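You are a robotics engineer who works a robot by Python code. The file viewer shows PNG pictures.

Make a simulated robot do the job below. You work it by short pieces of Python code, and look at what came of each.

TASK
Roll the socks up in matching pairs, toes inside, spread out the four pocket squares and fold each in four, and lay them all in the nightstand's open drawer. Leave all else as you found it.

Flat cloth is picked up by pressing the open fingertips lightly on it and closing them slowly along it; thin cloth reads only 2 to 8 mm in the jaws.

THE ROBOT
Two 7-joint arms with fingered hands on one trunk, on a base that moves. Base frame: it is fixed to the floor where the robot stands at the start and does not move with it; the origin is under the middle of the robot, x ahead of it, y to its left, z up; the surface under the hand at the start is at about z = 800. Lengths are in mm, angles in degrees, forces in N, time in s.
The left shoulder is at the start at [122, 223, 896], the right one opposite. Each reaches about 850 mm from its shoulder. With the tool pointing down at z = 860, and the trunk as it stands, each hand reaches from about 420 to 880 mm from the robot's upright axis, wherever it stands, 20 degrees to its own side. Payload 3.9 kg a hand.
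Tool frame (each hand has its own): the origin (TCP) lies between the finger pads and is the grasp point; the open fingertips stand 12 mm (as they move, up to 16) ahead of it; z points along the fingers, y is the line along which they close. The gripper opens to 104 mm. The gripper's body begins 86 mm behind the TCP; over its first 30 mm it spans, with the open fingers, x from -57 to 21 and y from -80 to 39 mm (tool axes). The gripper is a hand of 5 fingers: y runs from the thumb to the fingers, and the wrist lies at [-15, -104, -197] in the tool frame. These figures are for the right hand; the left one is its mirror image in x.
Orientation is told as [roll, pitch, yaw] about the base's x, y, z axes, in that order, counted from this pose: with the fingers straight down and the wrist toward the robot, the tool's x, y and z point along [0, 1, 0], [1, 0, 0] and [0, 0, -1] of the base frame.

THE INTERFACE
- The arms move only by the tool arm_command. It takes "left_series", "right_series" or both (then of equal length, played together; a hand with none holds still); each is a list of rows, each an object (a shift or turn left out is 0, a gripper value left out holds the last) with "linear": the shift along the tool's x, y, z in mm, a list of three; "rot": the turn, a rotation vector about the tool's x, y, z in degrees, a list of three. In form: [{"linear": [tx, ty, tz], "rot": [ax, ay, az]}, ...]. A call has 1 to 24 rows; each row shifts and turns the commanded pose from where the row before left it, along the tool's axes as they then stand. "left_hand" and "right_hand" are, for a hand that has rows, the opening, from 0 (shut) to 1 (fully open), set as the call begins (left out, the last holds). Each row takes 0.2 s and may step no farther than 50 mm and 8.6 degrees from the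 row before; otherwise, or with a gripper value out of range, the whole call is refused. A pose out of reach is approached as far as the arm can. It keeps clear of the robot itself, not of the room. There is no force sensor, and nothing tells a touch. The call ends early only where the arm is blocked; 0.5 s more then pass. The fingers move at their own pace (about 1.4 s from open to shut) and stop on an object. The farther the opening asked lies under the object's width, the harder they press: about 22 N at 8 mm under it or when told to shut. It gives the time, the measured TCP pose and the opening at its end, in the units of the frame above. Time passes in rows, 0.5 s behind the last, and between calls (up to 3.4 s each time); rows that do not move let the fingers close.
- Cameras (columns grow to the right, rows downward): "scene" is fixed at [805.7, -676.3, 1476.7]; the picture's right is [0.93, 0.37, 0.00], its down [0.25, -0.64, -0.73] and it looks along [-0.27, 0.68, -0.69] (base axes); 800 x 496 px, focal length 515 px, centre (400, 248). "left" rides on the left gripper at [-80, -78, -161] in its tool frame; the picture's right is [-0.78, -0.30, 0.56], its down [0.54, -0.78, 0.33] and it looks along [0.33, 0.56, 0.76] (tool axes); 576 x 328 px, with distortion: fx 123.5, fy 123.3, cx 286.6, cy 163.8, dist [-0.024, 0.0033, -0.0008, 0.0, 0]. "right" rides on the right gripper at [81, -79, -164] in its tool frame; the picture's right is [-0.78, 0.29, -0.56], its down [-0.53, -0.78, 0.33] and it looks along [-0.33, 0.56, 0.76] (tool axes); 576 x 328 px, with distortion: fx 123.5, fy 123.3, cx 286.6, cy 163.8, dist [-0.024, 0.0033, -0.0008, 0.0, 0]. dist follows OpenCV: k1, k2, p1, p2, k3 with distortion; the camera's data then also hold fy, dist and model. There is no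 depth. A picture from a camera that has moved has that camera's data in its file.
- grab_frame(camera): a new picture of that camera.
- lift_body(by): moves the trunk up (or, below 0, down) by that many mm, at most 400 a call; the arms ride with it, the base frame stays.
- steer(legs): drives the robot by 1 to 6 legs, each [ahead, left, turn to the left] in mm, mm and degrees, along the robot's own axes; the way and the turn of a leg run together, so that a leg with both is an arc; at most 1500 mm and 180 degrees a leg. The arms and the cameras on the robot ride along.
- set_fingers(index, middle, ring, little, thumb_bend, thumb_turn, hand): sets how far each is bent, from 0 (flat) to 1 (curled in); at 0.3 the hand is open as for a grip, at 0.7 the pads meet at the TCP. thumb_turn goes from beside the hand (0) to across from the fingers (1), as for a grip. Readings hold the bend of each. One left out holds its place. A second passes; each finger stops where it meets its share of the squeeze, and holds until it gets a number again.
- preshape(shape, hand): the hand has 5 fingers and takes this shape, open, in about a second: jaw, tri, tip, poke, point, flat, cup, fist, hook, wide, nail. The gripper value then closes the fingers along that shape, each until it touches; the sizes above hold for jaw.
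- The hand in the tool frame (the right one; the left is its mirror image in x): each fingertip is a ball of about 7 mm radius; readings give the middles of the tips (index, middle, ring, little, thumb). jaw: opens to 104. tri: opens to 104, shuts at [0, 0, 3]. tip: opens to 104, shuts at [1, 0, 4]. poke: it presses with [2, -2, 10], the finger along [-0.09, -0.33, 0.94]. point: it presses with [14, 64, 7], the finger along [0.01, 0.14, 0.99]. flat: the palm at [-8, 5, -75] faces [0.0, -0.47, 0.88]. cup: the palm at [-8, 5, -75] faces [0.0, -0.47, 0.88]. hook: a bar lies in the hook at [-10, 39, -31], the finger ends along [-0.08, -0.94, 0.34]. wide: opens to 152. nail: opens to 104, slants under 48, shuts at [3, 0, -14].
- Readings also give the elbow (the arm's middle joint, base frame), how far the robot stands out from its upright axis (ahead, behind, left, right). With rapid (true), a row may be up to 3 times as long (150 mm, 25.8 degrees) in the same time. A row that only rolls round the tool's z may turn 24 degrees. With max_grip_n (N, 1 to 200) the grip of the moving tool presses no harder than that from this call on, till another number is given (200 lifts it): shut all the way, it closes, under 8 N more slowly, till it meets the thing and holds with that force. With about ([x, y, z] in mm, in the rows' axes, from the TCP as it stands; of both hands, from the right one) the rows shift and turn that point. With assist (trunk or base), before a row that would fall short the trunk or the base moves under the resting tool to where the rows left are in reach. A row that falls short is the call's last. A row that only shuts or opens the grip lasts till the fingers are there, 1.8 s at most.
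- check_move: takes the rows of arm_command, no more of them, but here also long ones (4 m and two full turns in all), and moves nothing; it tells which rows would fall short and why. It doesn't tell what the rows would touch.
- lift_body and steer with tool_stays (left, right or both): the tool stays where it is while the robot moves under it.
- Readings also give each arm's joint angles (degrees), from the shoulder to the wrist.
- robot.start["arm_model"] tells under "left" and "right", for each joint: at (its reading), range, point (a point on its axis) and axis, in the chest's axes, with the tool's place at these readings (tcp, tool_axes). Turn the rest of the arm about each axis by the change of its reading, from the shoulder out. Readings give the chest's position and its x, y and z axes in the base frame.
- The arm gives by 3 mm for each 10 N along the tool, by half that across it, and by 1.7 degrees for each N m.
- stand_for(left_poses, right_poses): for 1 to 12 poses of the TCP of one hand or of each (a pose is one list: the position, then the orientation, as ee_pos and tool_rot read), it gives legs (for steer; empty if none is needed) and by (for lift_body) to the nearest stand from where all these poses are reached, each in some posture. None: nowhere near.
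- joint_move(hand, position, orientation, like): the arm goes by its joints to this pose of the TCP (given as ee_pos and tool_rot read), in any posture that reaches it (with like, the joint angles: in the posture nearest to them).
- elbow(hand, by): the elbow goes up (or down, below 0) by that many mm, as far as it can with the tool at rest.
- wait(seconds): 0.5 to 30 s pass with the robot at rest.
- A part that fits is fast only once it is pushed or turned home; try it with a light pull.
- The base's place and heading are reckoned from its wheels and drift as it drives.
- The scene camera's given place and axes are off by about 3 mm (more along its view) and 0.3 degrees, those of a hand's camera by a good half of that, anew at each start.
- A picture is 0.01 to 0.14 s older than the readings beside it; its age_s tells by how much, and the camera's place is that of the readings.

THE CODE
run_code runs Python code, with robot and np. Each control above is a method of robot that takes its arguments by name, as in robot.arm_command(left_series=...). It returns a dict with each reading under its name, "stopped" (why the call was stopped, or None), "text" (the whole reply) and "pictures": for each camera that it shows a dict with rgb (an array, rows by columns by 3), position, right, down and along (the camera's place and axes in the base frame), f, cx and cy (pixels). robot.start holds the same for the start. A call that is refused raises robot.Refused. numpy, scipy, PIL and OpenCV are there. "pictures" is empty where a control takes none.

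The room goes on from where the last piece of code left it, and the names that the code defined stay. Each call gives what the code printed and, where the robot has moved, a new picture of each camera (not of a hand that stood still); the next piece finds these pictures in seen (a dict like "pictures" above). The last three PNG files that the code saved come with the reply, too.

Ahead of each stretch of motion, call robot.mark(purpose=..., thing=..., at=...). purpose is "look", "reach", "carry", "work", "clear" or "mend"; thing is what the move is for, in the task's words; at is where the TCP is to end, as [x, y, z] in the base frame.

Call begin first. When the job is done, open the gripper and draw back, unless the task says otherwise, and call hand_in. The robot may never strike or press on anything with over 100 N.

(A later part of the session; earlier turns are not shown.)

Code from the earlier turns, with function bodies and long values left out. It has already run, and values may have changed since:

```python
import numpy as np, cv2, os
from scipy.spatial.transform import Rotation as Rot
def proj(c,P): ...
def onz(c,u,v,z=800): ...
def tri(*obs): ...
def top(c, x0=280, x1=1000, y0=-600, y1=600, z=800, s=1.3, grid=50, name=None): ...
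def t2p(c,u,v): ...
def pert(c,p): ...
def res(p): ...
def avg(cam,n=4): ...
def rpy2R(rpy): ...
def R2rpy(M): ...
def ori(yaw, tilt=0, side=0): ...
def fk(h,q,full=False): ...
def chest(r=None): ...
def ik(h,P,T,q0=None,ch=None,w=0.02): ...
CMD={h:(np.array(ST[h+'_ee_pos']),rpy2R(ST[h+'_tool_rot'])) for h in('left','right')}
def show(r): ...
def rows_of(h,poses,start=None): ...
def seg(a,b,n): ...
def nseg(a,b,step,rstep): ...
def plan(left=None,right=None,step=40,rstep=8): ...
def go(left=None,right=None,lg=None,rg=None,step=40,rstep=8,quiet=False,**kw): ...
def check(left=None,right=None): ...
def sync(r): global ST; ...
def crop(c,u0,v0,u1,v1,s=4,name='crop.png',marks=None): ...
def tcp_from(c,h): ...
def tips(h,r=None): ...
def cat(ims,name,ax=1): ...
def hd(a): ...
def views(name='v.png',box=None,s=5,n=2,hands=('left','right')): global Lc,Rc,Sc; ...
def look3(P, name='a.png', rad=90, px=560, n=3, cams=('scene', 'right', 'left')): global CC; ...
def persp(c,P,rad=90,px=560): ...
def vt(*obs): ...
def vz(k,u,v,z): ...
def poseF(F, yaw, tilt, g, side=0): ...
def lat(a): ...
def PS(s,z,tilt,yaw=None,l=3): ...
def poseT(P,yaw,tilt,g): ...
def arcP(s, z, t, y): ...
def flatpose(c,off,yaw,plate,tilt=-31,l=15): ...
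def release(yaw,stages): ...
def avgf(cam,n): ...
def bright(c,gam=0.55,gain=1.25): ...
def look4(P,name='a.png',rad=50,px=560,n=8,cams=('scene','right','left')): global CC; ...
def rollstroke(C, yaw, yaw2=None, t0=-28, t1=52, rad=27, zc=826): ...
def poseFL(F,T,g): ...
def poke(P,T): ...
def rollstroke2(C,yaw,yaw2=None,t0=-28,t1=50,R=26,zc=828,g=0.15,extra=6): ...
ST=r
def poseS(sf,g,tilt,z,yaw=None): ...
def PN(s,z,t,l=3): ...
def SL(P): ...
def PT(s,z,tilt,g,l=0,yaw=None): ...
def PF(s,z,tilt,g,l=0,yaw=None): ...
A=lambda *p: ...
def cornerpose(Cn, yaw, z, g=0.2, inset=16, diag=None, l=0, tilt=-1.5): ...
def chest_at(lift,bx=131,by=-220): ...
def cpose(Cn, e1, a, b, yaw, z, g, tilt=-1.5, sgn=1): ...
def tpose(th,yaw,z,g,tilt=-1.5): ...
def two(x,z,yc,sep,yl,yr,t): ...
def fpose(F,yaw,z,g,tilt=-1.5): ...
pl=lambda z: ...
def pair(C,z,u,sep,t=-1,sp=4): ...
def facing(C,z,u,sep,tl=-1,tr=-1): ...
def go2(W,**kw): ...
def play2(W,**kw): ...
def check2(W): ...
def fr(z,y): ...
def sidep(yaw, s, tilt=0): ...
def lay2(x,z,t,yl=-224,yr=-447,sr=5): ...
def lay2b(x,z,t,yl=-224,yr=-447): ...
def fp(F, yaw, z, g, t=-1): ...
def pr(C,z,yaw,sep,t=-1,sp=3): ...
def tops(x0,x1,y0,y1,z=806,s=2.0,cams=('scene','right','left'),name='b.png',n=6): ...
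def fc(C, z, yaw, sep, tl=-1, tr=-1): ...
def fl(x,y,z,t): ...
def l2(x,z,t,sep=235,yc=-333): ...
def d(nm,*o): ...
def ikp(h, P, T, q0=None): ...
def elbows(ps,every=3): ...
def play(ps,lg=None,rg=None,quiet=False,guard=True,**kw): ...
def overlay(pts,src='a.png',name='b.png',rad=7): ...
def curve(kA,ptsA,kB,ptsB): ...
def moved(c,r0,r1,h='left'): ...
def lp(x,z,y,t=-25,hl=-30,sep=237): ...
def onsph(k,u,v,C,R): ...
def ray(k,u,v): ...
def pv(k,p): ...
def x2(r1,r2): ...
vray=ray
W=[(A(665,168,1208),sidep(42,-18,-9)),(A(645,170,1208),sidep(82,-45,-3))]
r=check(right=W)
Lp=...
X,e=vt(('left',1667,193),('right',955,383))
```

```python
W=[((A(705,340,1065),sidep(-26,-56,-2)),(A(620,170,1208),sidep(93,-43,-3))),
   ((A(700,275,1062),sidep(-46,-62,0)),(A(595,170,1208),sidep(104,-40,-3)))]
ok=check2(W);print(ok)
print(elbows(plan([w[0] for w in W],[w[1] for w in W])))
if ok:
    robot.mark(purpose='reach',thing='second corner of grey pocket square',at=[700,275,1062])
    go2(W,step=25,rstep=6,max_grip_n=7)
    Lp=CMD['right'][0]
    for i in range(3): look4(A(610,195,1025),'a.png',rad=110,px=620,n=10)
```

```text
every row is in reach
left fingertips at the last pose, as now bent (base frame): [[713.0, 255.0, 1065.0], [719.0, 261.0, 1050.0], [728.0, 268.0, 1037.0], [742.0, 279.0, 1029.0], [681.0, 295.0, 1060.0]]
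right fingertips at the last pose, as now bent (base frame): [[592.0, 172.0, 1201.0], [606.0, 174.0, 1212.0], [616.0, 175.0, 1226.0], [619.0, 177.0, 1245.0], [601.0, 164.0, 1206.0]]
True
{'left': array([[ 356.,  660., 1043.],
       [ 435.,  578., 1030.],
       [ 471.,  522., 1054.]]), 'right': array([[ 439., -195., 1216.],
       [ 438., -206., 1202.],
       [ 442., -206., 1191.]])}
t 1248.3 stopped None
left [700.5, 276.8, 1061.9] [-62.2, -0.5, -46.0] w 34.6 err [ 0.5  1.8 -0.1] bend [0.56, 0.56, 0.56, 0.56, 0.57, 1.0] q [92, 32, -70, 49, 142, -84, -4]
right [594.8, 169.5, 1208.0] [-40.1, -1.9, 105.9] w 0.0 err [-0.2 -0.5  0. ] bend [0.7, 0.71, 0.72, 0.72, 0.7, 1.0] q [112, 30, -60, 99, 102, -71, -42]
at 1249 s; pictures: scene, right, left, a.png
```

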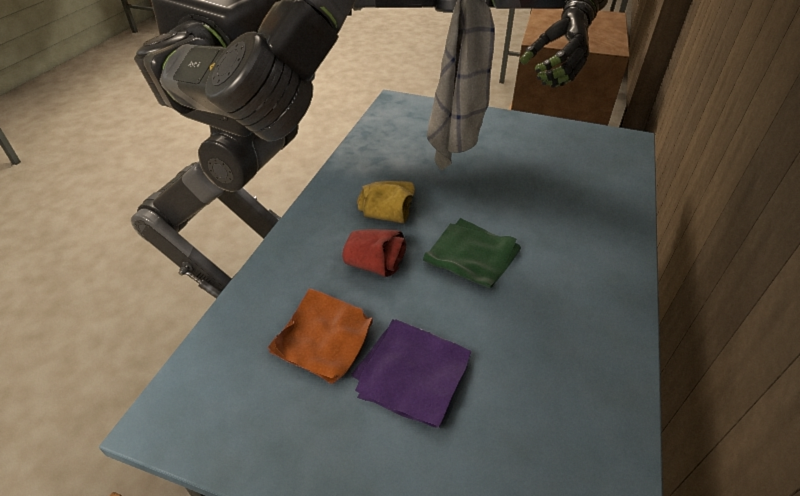

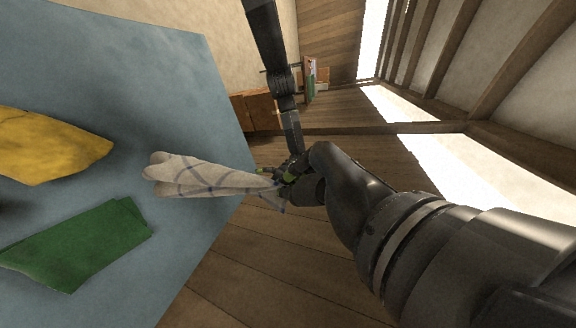

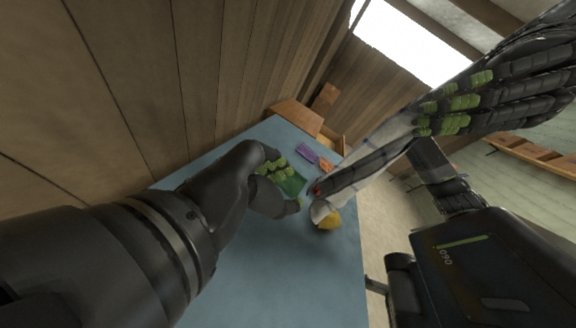

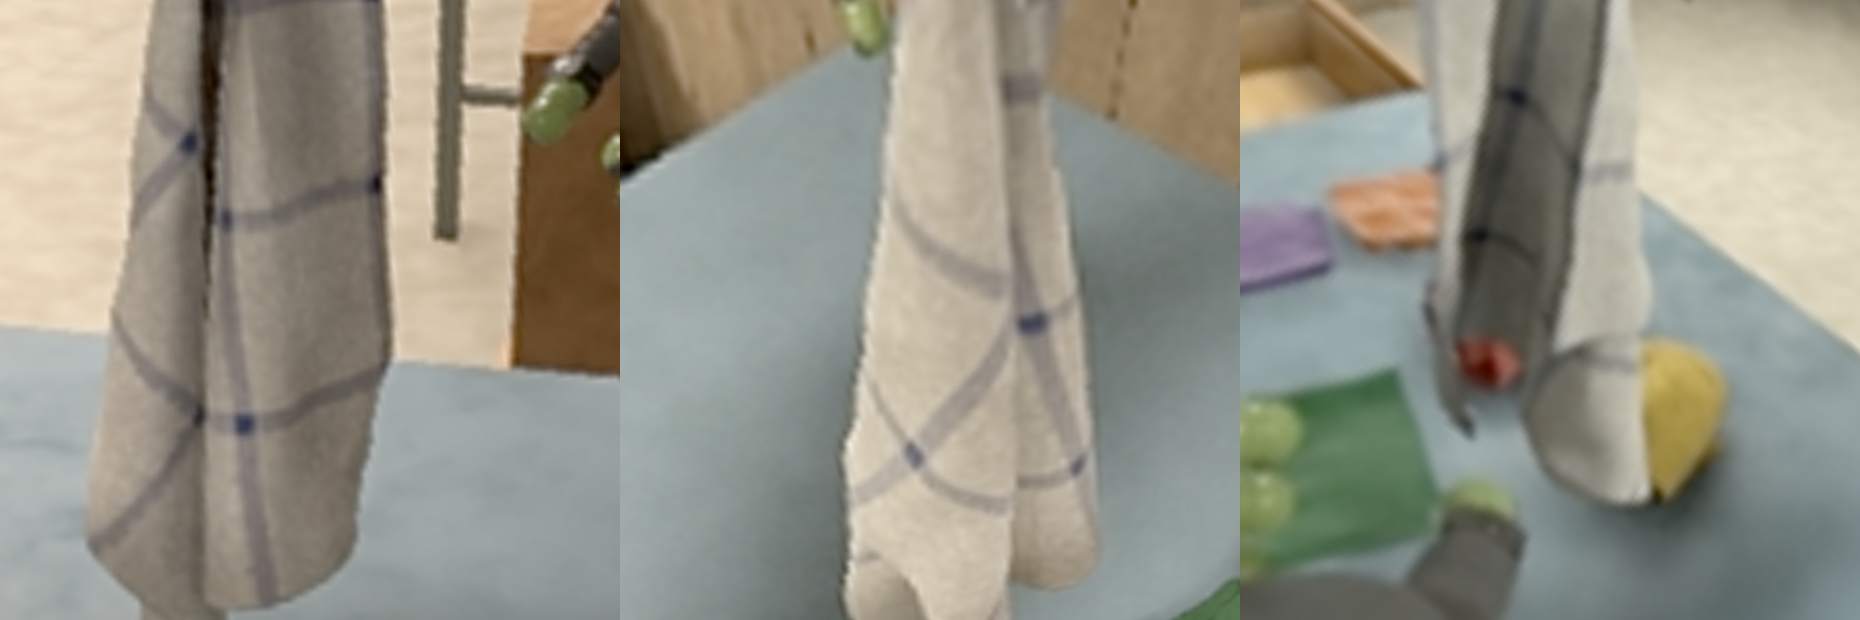

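```python
Rz=Rot.from_euler('z',22,degrees=True).as_matrix()
def tf(p): return Rz@(np.asarray(p,float)-A(645.2,169.5,1207.4))+A(594.8,169.5,1208)
def rr(a,b): a,b=tf(a),tf(b);return a,(b-a)/np.linalg.norm(b-a)
Rp=x2(rr((680,175,1003),(668,235,1041)),vray('left',1552,350));print('R',Rp,np.linalg.norm(Rp[0]-Lp))
d1=x2(rr((661,175,1066),(652,235,1094)),vray('left',1578,172));print('dot1',d1,np.linalg.norm(d1[0]-Lp),np.linalg.norm(d1[0]-Rp[0]))
print('E2s pred',tf((615.6,198.3,990.1)).round(),pv('left',tf((615.6,198.3,990.1))),pv('right',tf((615.6,198.3,990.1))))
print('X pred',tf(X).round(),pv('right',tf(X)))
d('BD dot3',('scene',386,368),('left',1430,295))
d('BD dot2',('scene',376,184),('left',1437,160))
d('D',('scene',362,465),('left',1474,436))
look4(Rp[0],'b.png',rad=70,px=800,n=20,cams=('left',))
```

```text
R (array([ 614.2,  204.4, 1015.6]), np.float64(0.8)) 196.39185319152114
dot1 (array([ 599. ,  194.1, 1075.2]), np.float64(2.4)) 135.02833036070612 62.3641724069197
E2s pred [557. 185. 991.] (1654, 327) (845, 471)
X pred [ 554.  155. 1049.] (895, 436)
BD dot3 [ 643.6  163.2 1022.2] [0.4, 0.4] 192
BD dot2 [ 638.8  176.5 1083.7] [2.0, 2.0] 132
D [635.  185.6 968.3] [3.9, 3.9] 244
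at 1249 s; pictures: b.png
```

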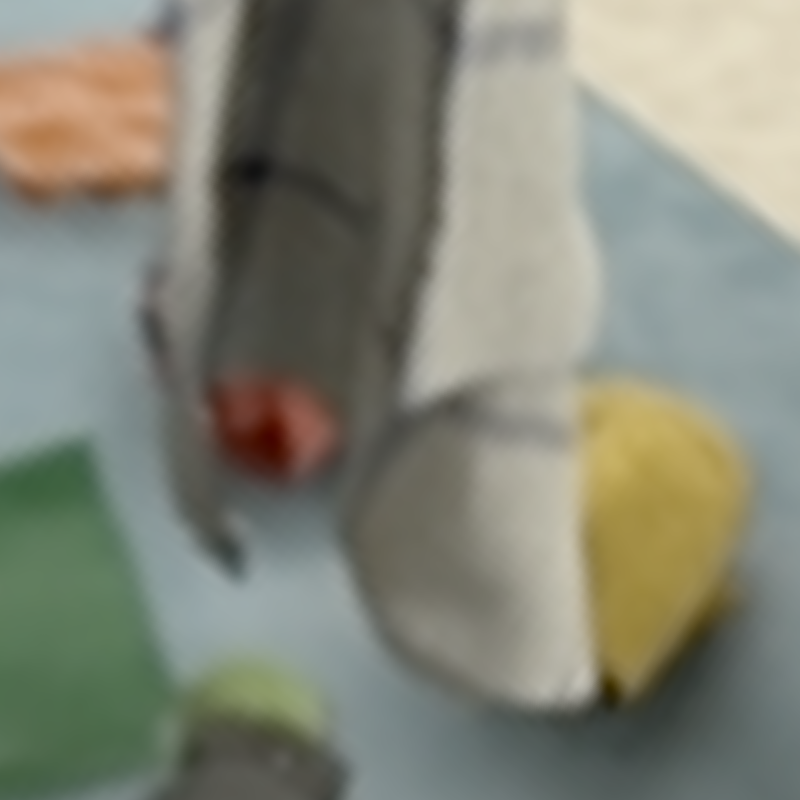

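```python
T=sidep(-58,-66,0);G=A(595,196,1026);P=G-3.5*T[:,2]-A(0.5,2,0)
W=[(P-50*T[:,2],T),(P,T)]
r=check(left=W);print(elbows(plan(W,None,20)))
if 'every row' in r['text']:
    robot.mark(purpose='reach',thing='second corner of grey pocket square',at=P.tolist())
    go(left=W,step=[28,17],lg=.25,max_grip_n=7)
    look4(G,'a.png',rad=55,px=620,n=10)
```

```text
every row is in reach
left fingertips at the last pose, as now bent (base frame): [[606.0, 174.0, 1031.0], [612.0, 178.0, 1015.0], [621.0, 182.0, 1002.0], [636.0, 190.0, 992.0], [582.0, 219.0, 1026.0]]
{'left': array([[ 470.,  523., 1049.],
       [ 469.,  514., 1027.],
       [ 458.,  516.,  994.],
       [ 453.,  518.,  982.]])}
t 1251.8 stopped None
left [598.1, 198.1, 1026.8] [-66.2, -0.2, -58.0] w 27.4 err [ 0.9  2.4 -0.6] bend [0.6, 0.6, 0.6, 0.6, 0.59, 1.0] q [82, 34, -67, 75, 142, -75, 2]
right [595.2, 169.0, 1207.7] [-40.1, -1.9, 105.8] w 0.0 err [ 0.2 -1.  -0.3] bend [0.7, 0.71, 0.72, 0.72, 0.7, 1.0] q [112, 30, -60, 98, 102, -71, -42]
at 1252 s; pictures: scene, left, a.png
```

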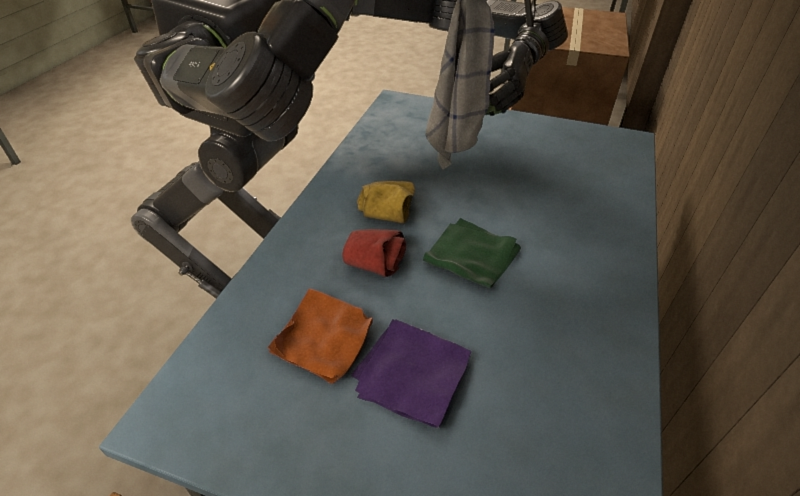

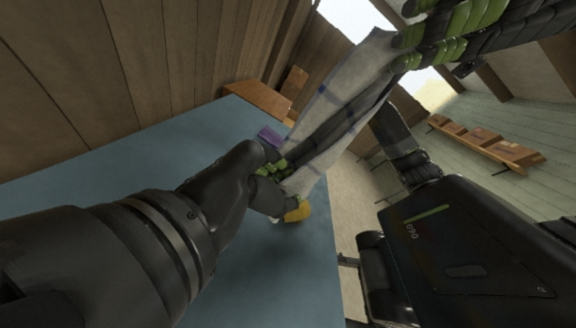

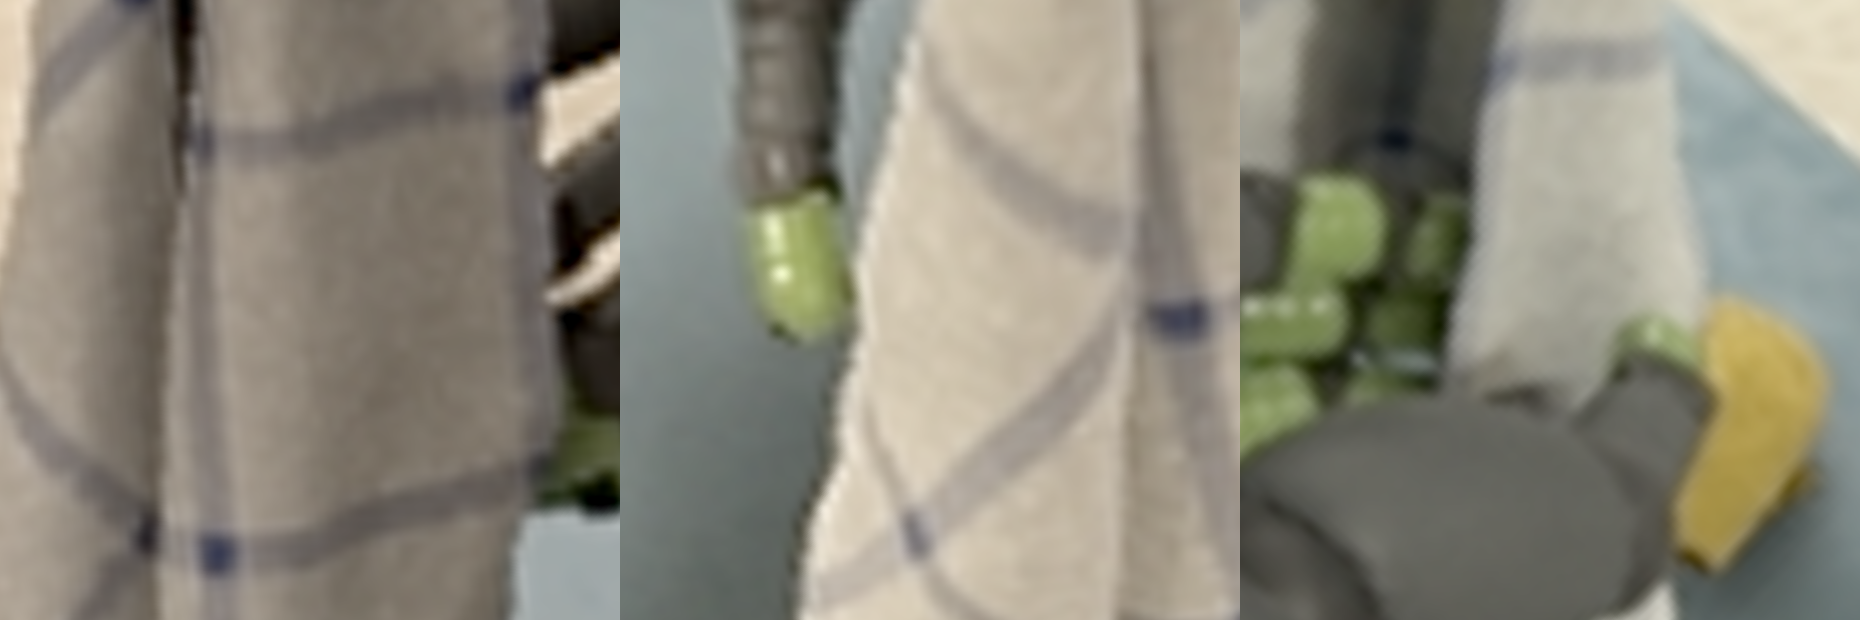

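```python
play(dict(left=[CMD['left']]*4),lg=0,max_grip_n=7,quiet=True)
print(ST['left_bend'],np.linalg.norm(np.array(ST['left_ee_pos'])-ST['right_ee_pos']))
look4(G,'b.png',rad=55,px=620,n=6)
```

```text
[0.69, 0.71, 0.72, 0.72, 0.7, 1.0] 183.26445372739371
at 1256 s; pictures: scene, left, b.png
```

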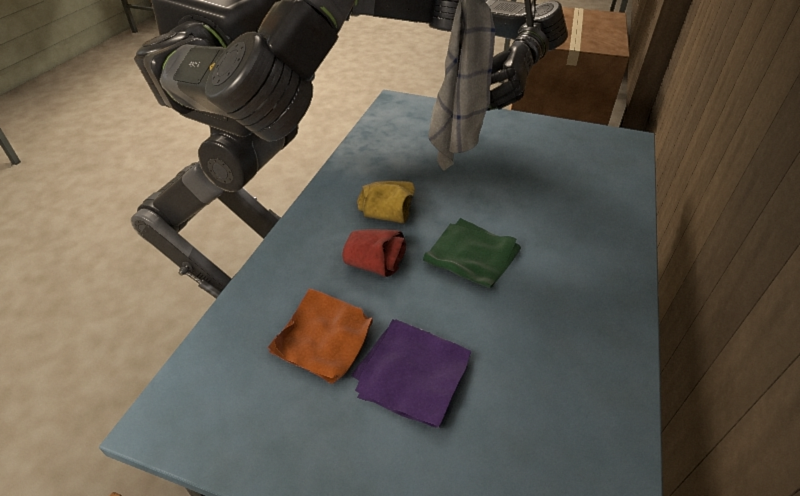

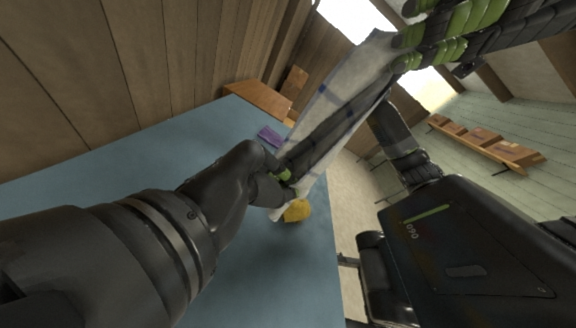

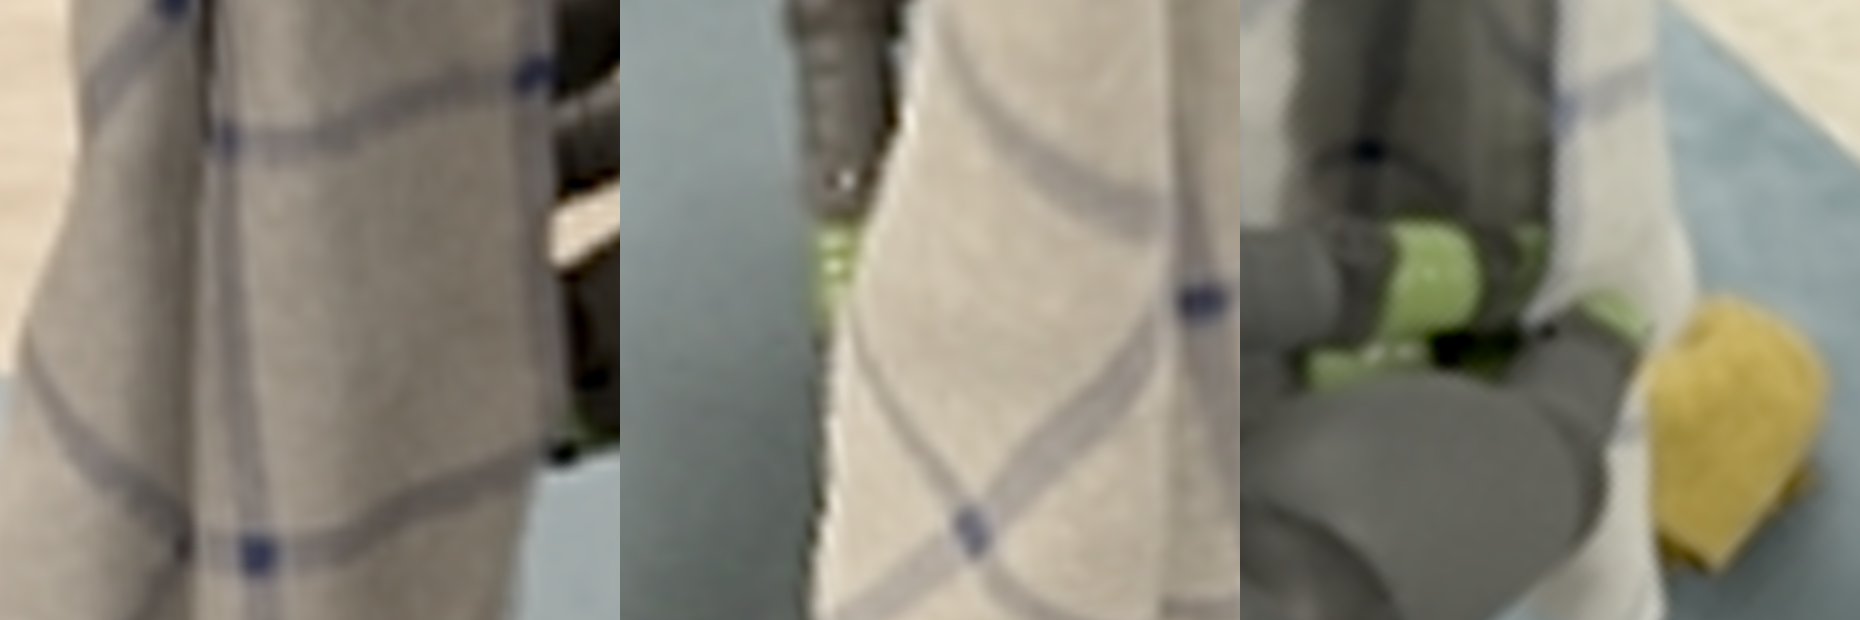

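```python
Rr=[(A(625,178,1215),sidep(80,-28,-7)),(A(670,186,1198),sidep(54,-14,-12)),(A(720,194,1160),sidep(28,0,-17)),(A(770,200,1115),sidep(5,10,-22))]
off=[A(5,85,-163),A(5,145,-117),A(3,184,-58),A(0,195,0)]
Ll=[(Rr[i][0]+off[i],sidep(h,s,t)) for i,(h,s,t) in enumerate(((-45,-60,-3),(-31,-46,-9),(-17,-30,-16),(-4,-14,-22)))]
W=list(zip(Ll,Rr))
ok=check2(W);print(ok)
print(elbows(plan([w[0] for w in W],[w[1] for w in W])))
if ok:
    robot.mark(purpose='work',thing='spread grey pocket square',at=[770,395,1115])
    go2(W,step=30,rstep=7.5,max_grip_n=7)
    for i in range(2): look4(A(770,284,1000),'a.png',rad=200,px=620,n=8)
```

```text
every row is in reach
left fingertips at the last pose, as now bent (base frame): [[775.0, 391.0, 1113.0], [773.0, 407.0, 1107.0], [773.0, 424.0, 1107.0], [771.0, 442.0, 1115.0], [763.0, 396.0, 1106.0]]
right fingertips at the last pose, as now bent (base frame): [[774.0, 206.0, 1113.0], [774.0, 189.0, 1110.0], [773.0, 171.0, 1110.0], [772.0, 154.0, 1120.0], [766.0, 198.0, 1109.0]]
True
{'left': array([[ 446.,  536.,  987.],
       [ 426.,  573.,  993.],
       [ 405.,  611., 1021.],
       [ 389.,  635., 1052.],
       [ 386.,  641., 1080.],
       [ 400.,  630., 1108.]]), 'right': array([[ 443., -201., 1200.],
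       [ 442., -180., 1229.],
       [ 446., -166., 1232.],
       [ 454., -156., 1222.],
       [ 464., -144., 1206.],
       [ 476., -122., 1189.]])}
t 1265.0 stopped None
left [770.9, 398.7, 1113.3] [-15.3, -21.4, 1.4] w 0.0 err [ 0.9  3.7 -1.7] bend [0.69, 0.71, 0.72, 0.72, 0.7, 1.0] q [109, 54, -81, 94, 67, -57, 52]
right [770.8, 199.1, 1115.0] [10.1, -22.1, 1.2] w 0.0 err [ 0.8 -0.9  0. ] bend [0.69, 0.71, 0.72, 0.72, 0.7, 1.0] q [111, 15, -84, 82, 52, -70, 74]
at 1267 s; pictures: scene, right, left, a.png
```

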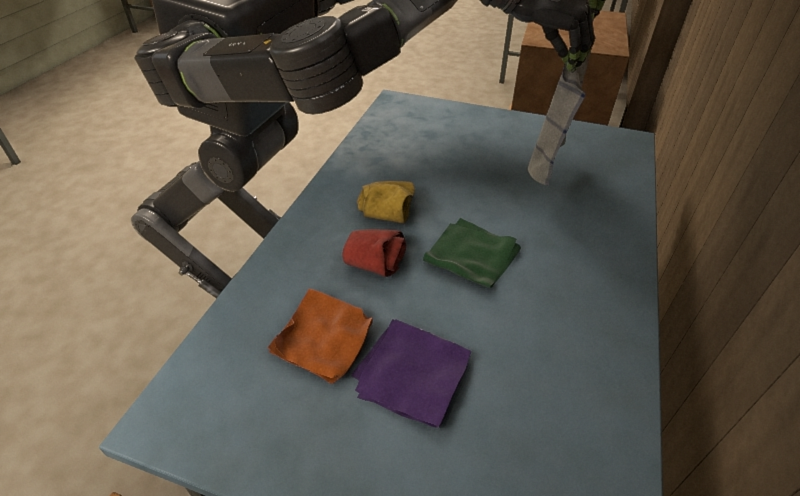

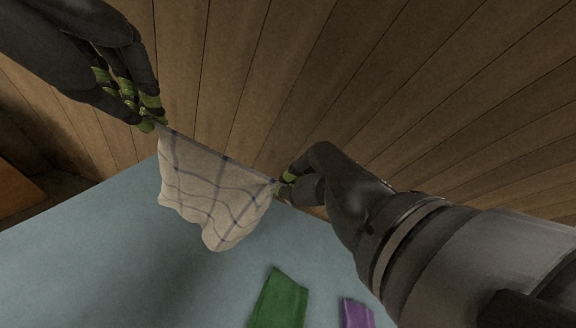

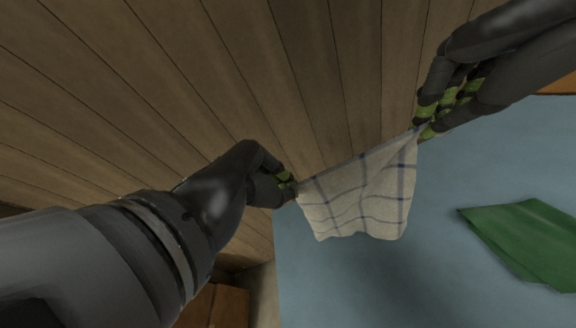

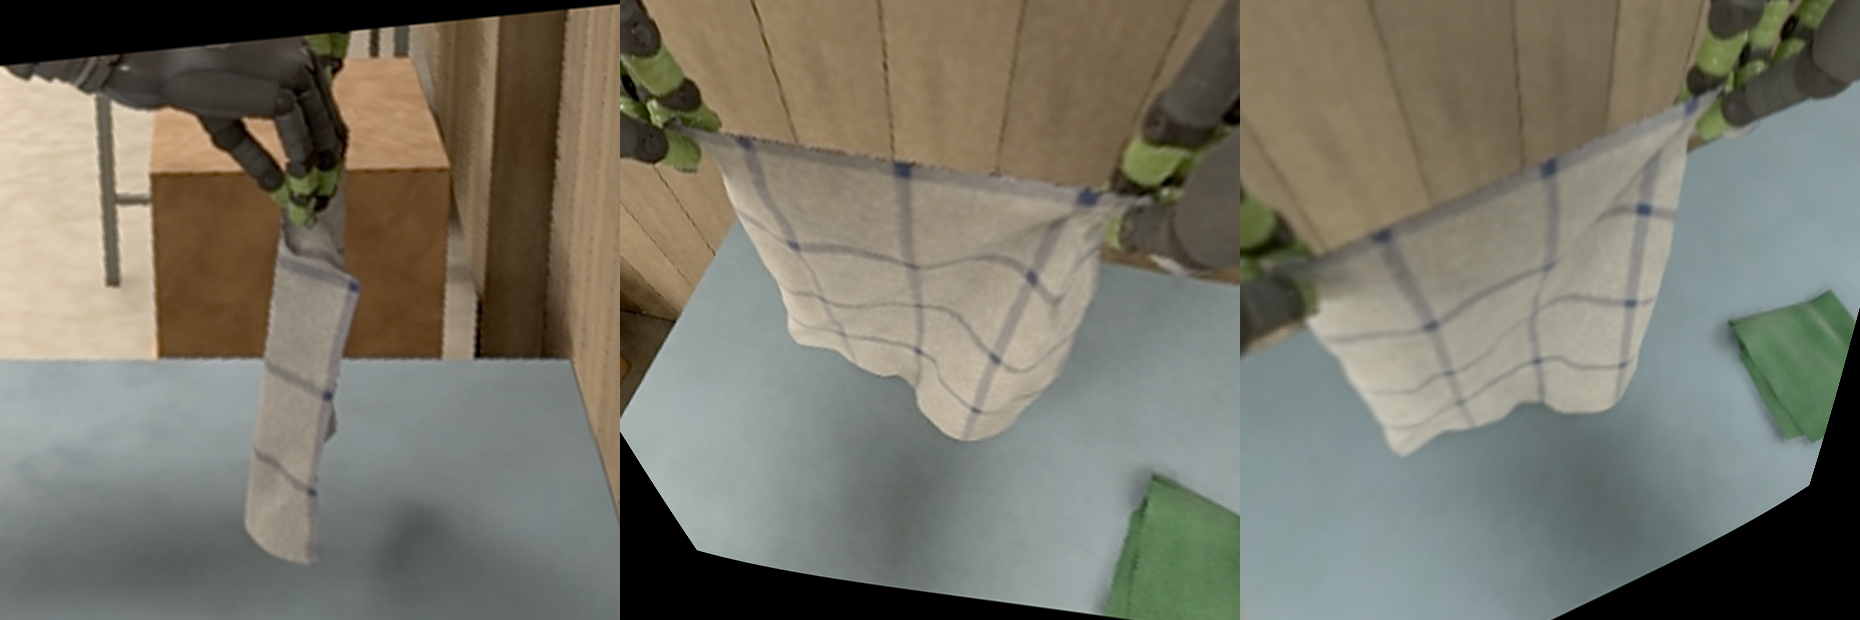

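```python
def lg_(x,z,t,hr=-3,sl=-12,sr=0): return ((A(x,397,z),sidep(-2,sl,t)),(A(x,200,z),sidep(hr,sr,t)))
W=[lg_(852,1082,-30,0,-13,3),lg_(852,1042,-30,0),lg_(836,1012,-29),lg_(786,978,-27),lg_(690,902,-24),lg_(632,850,-22,-3,-10),lg_(604,826,-20,-3,-8)]
ok=check2(W);print(ok)
print(elbows(plan([w[0] for w in W],[w[1] for w in W])))
if ok:
    robot.mark(purpose='work',thing='spread grey pocket square',at=[604,397,826])
    go2(W,step=[25,14,14,22,28,22,14],max_grip_n=7)
    Sx=bright(avgf('scene',8));a=top(Sx,540,920,100,480,z=803,s=2.2,grid=20)
    b=top(bright(avgf('right',8)),540,920,100,480,z=803,s=2.2,grid=20);cat([a,b],'a.png')
```

```text
every row is in reach
left fingertips at the last pose, as now bent (base frame): [[609.0, 392.0, 823.0], [606.0, 409.0, 819.0], [606.0, 426.0, 821.0], [604.0, 443.0, 830.0], [596.0, 398.0, 818.0]]
right fingertips at the last pose, as now bent (base frame): [[611.0, 203.0, 823.0], [608.0, 186.0, 822.0], [605.0, 170.0, 826.0], [601.0, 155.0, 838.0], [601.0, 197.0, 819.0]]
True
{'left': array([[ 398.,  631., 1135.],
       [ 420.,  611., 1094.],
       [ 381.,  645., 1063.],
       [ 337.,  672., 1042.],
       [ 291.,  690., 1024.],
       [ 281.,  692., 1017.]]), 'right': array([[ 482., -105., 1178.],
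       [ 494.,  -65., 1130.],
       [ 493.,  -88., 1108.],
       [ 491., -101., 1106.],
       [ 493.,  -91., 1091.],
       [ 493.,  -84., 1083.]])}
t 1274.3 stopped None
left [604.8, 398.7, 824.7] [-9.0, -19.5, 1.1] w 0.0 err [ 0.8  1.7 -1.3] bend [0.69, 0.71, 0.72, 0.72, 0.7, 1.0] q [71, 71, -91, 131, 8, -54, 92]
right [605.2, 196.9, 826.1] [-0.3, -20.3, -3.0] w 0.0 err [ 1.2 -3.1  0.1] bend [0.69, 0.71, 0.72, 0.72, 0.7, 1.0] q [88, 10, -106, 112, 21, -97, 110]
at 1275 s; pictures: scene, right, left, a.png
```

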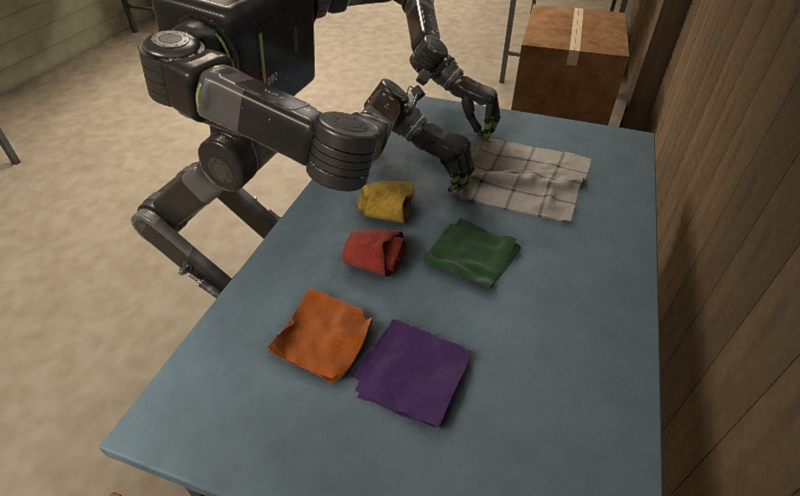

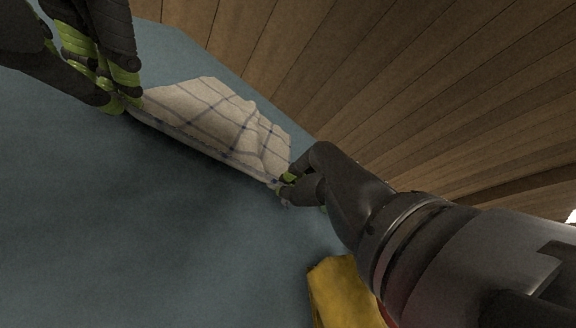

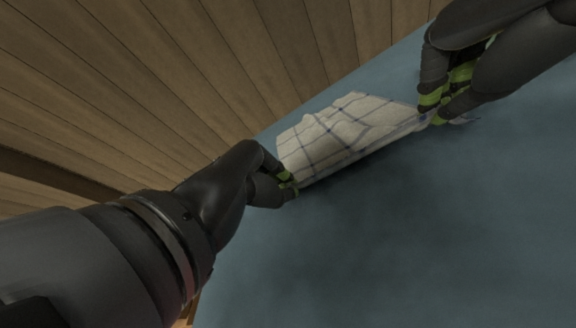

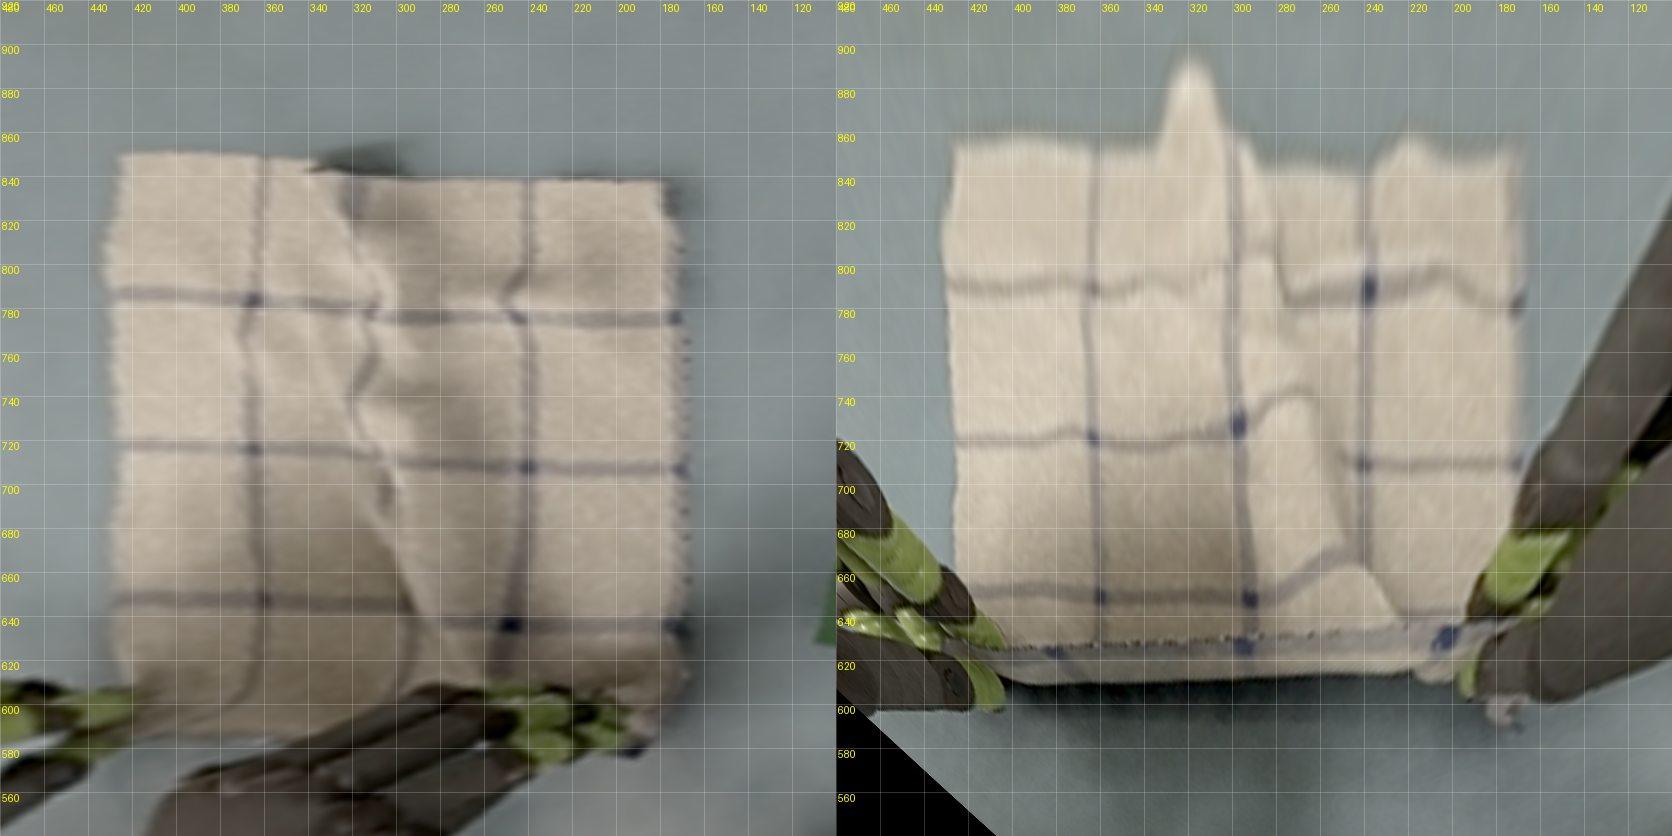

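```python
(PL,TL),(PR,TR)=CMD['left'],CMD['right']
rel=[(-1,1),(-4,2),(-9,4),(-15,7),(-21,13),(-25,24),(-22,42),(-10,62)]
W=[((PL+A(a,0,b),TL),(PR+A(a,0,b),TR)) for a,b in rel]
robot.mark(purpose='clear',thing='grey pocket square',at=[594,397,888])
play2(W,lg=.22,rg=.22,max_grip_n=7)
Sx=bright(avgf('scene',10));a=top(Sx,540,900,120,480,z=803,s=2.4,grid=20)
b=top(bright(avgf('right',10)),540,900,120,480,z=803,s=2.4,grid=20);cat([a,b],'a.png')
top(bright(avgf('left',10)),540,900,120,480,z=803,s=2.4,grid=20,name='b.png')
```

```text
t 1276.7 stopped None
left [594.6, 399.1, 886.7] [-8.9, -19.5, 1.1] w 24.1 err [ 0.6  2.1 -1.3] bend [0.62, 0.61, 0.61, 0.61, 0.61, 1.0] q [78, 75, -86, 137, 22, -59, 86]
right [595.8, 197.4, 887.8] [-0.3, -20.1, -3.0] w 23.4 err [ 1.8 -2.6 -0.2] bend [0.61, 0.61, 0.62, 0.61, 0.61, 1.0] q [93, 11, -100, 117, 28, -102, 107]
at 1277 s; pictures: scene, right, left, a.png, b.png
```

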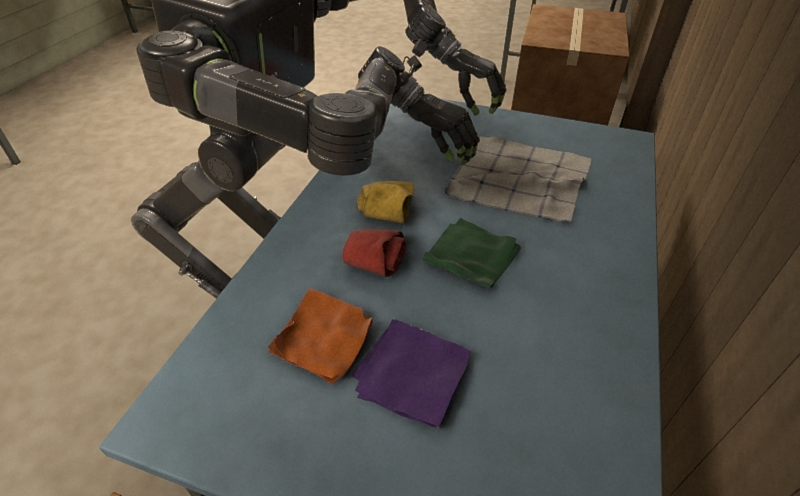

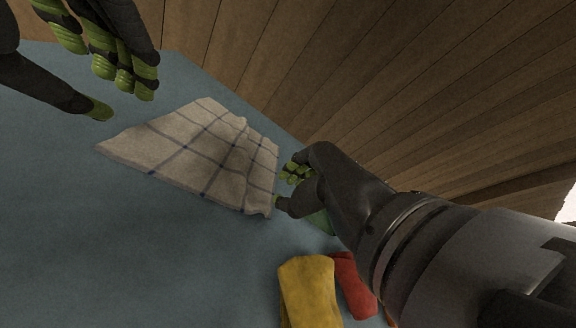

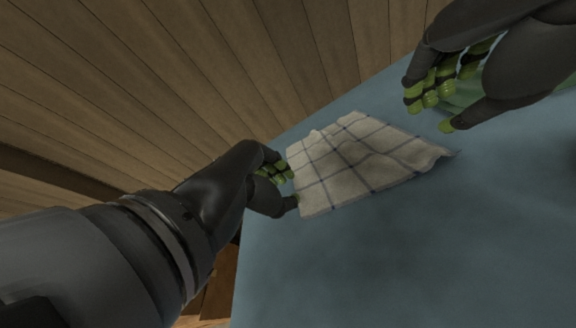

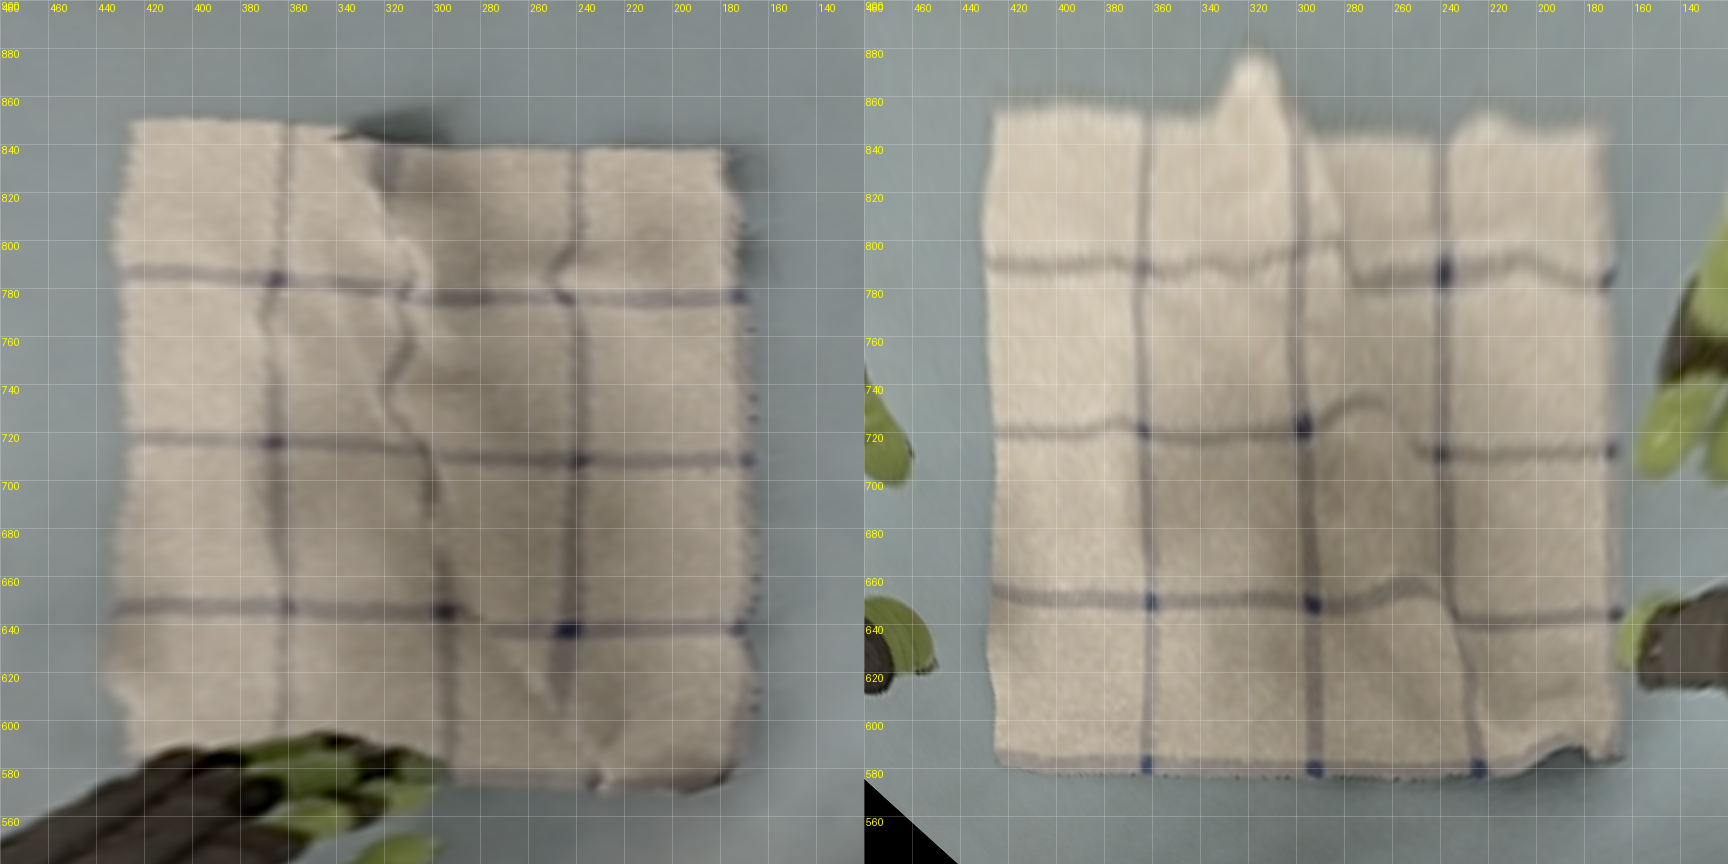

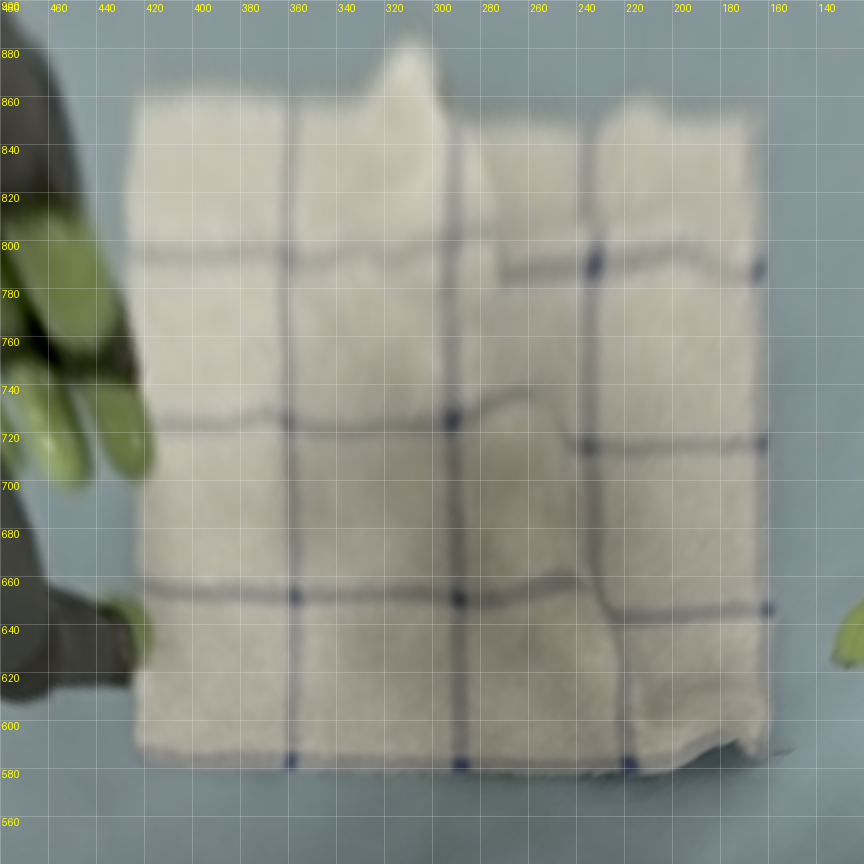

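```python
def prg(z,dy=0):
    return ((A(714,402+dy,z),ori(-7,-1)),(A(705.5,190-dy,z),ori(3,0.2)))
W=[((A(660,400,885),ori(-5,-8)),(A(655,193,885),ori(1,-8))),prg(850),prg(824),prg(811.3)]
ok=check2(W);print(ok)
print(elbows(plan([w[0] for w in W],[w[1] for w in W])))
if ok:
    robot.mark(purpose='reach',thing='middle line of grey pocket square',at=[714,402,811])
    go2(W,step=[30,30,14,7],lg=.58,rg=.58,max_grip_n=7)
    play2([prg(811.3)]*10,lg=0,rg=0,max_grip_n=7)
    Sx=bright(avgf('scene',10));a=top(Sx,540,900,120,480,z=803,s=2.4,grid=20)
    b=top(bright(avgf('right',10)),540,900,120,480,z=803,s=2.4,grid=20);cat([a,b],'a.png')
    top(bright(avgf('left',10)),540,900,120,480,z=803,s=2.4,grid=20,name='b.png')
```

```text
every row is in reach
left fingertips at the last pose, as now bent (base frame): [[732.0, 396.0, 806.0], [735.0, 412.0, 806.0], [737.0, 428.0, 810.0], [740.0, 444.0, 822.0], [696.0, 406.0, 807.0]]
right fingertips at the last pose, as now bent (base frame): [[726.0, 194.0, 808.0], [727.0, 177.0, 808.0], [727.0, 160.0, 812.0], [731.0, 145.0, 824.0], [688.0, 186.0, 809.0]]
True
{'left': array([[ 314.,  687., 1061.],
       [ 387.,  636., 1047.],
       [ 384.,  633., 1024.]]), 'right': array([[ 488., -107., 1135.],
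       [ 488., -109., 1076.],
       [ 483., -107., 1039.]])}
t 1279.2 stopped None
left [715.2, 403.2, 812.2] [-0.5, -1.0, -7.3] w 58.1 err [1.2 1.2 0.9] bend [0.47, 0.47, 0.47, 0.47, 0.49, 1.0] q [84, 52, -90, 97, 53, -54, 51]
right [707.3, 186.2, 812.6] [-0.6, -0.2, 3.0] w 58.7 err [ 1.8 -3.8  1.3] bend [0.47, 0.47, 0.47, 0.47, 0.48, 1.0] q [88, 12, -96, 84, 46, -71, 77]
t 1281.8 stopped None
left [715.4, 402.8, 813.5] [-0.5, -1.0, -7.3] w 0.0 err [1.4 0.8 2.2] bend [0.7, 0.71, 0.71, 0.71, 0.69, 1.0] q [84, 52, -90, 97, 53, -54, 51]
right [706.9, 186.7, 813.7] [-0.5, 0.0, 3.1] w 0.0 err [ 1.4 -3.3  2.4] bend [0.7, 0.71, 0.71, 0.71, 0.7, 1.0] q [88, 12, -96, 84, 47, -71, 77]
at 1282 s; pictures: scene, right, left, a.png, b.png
```

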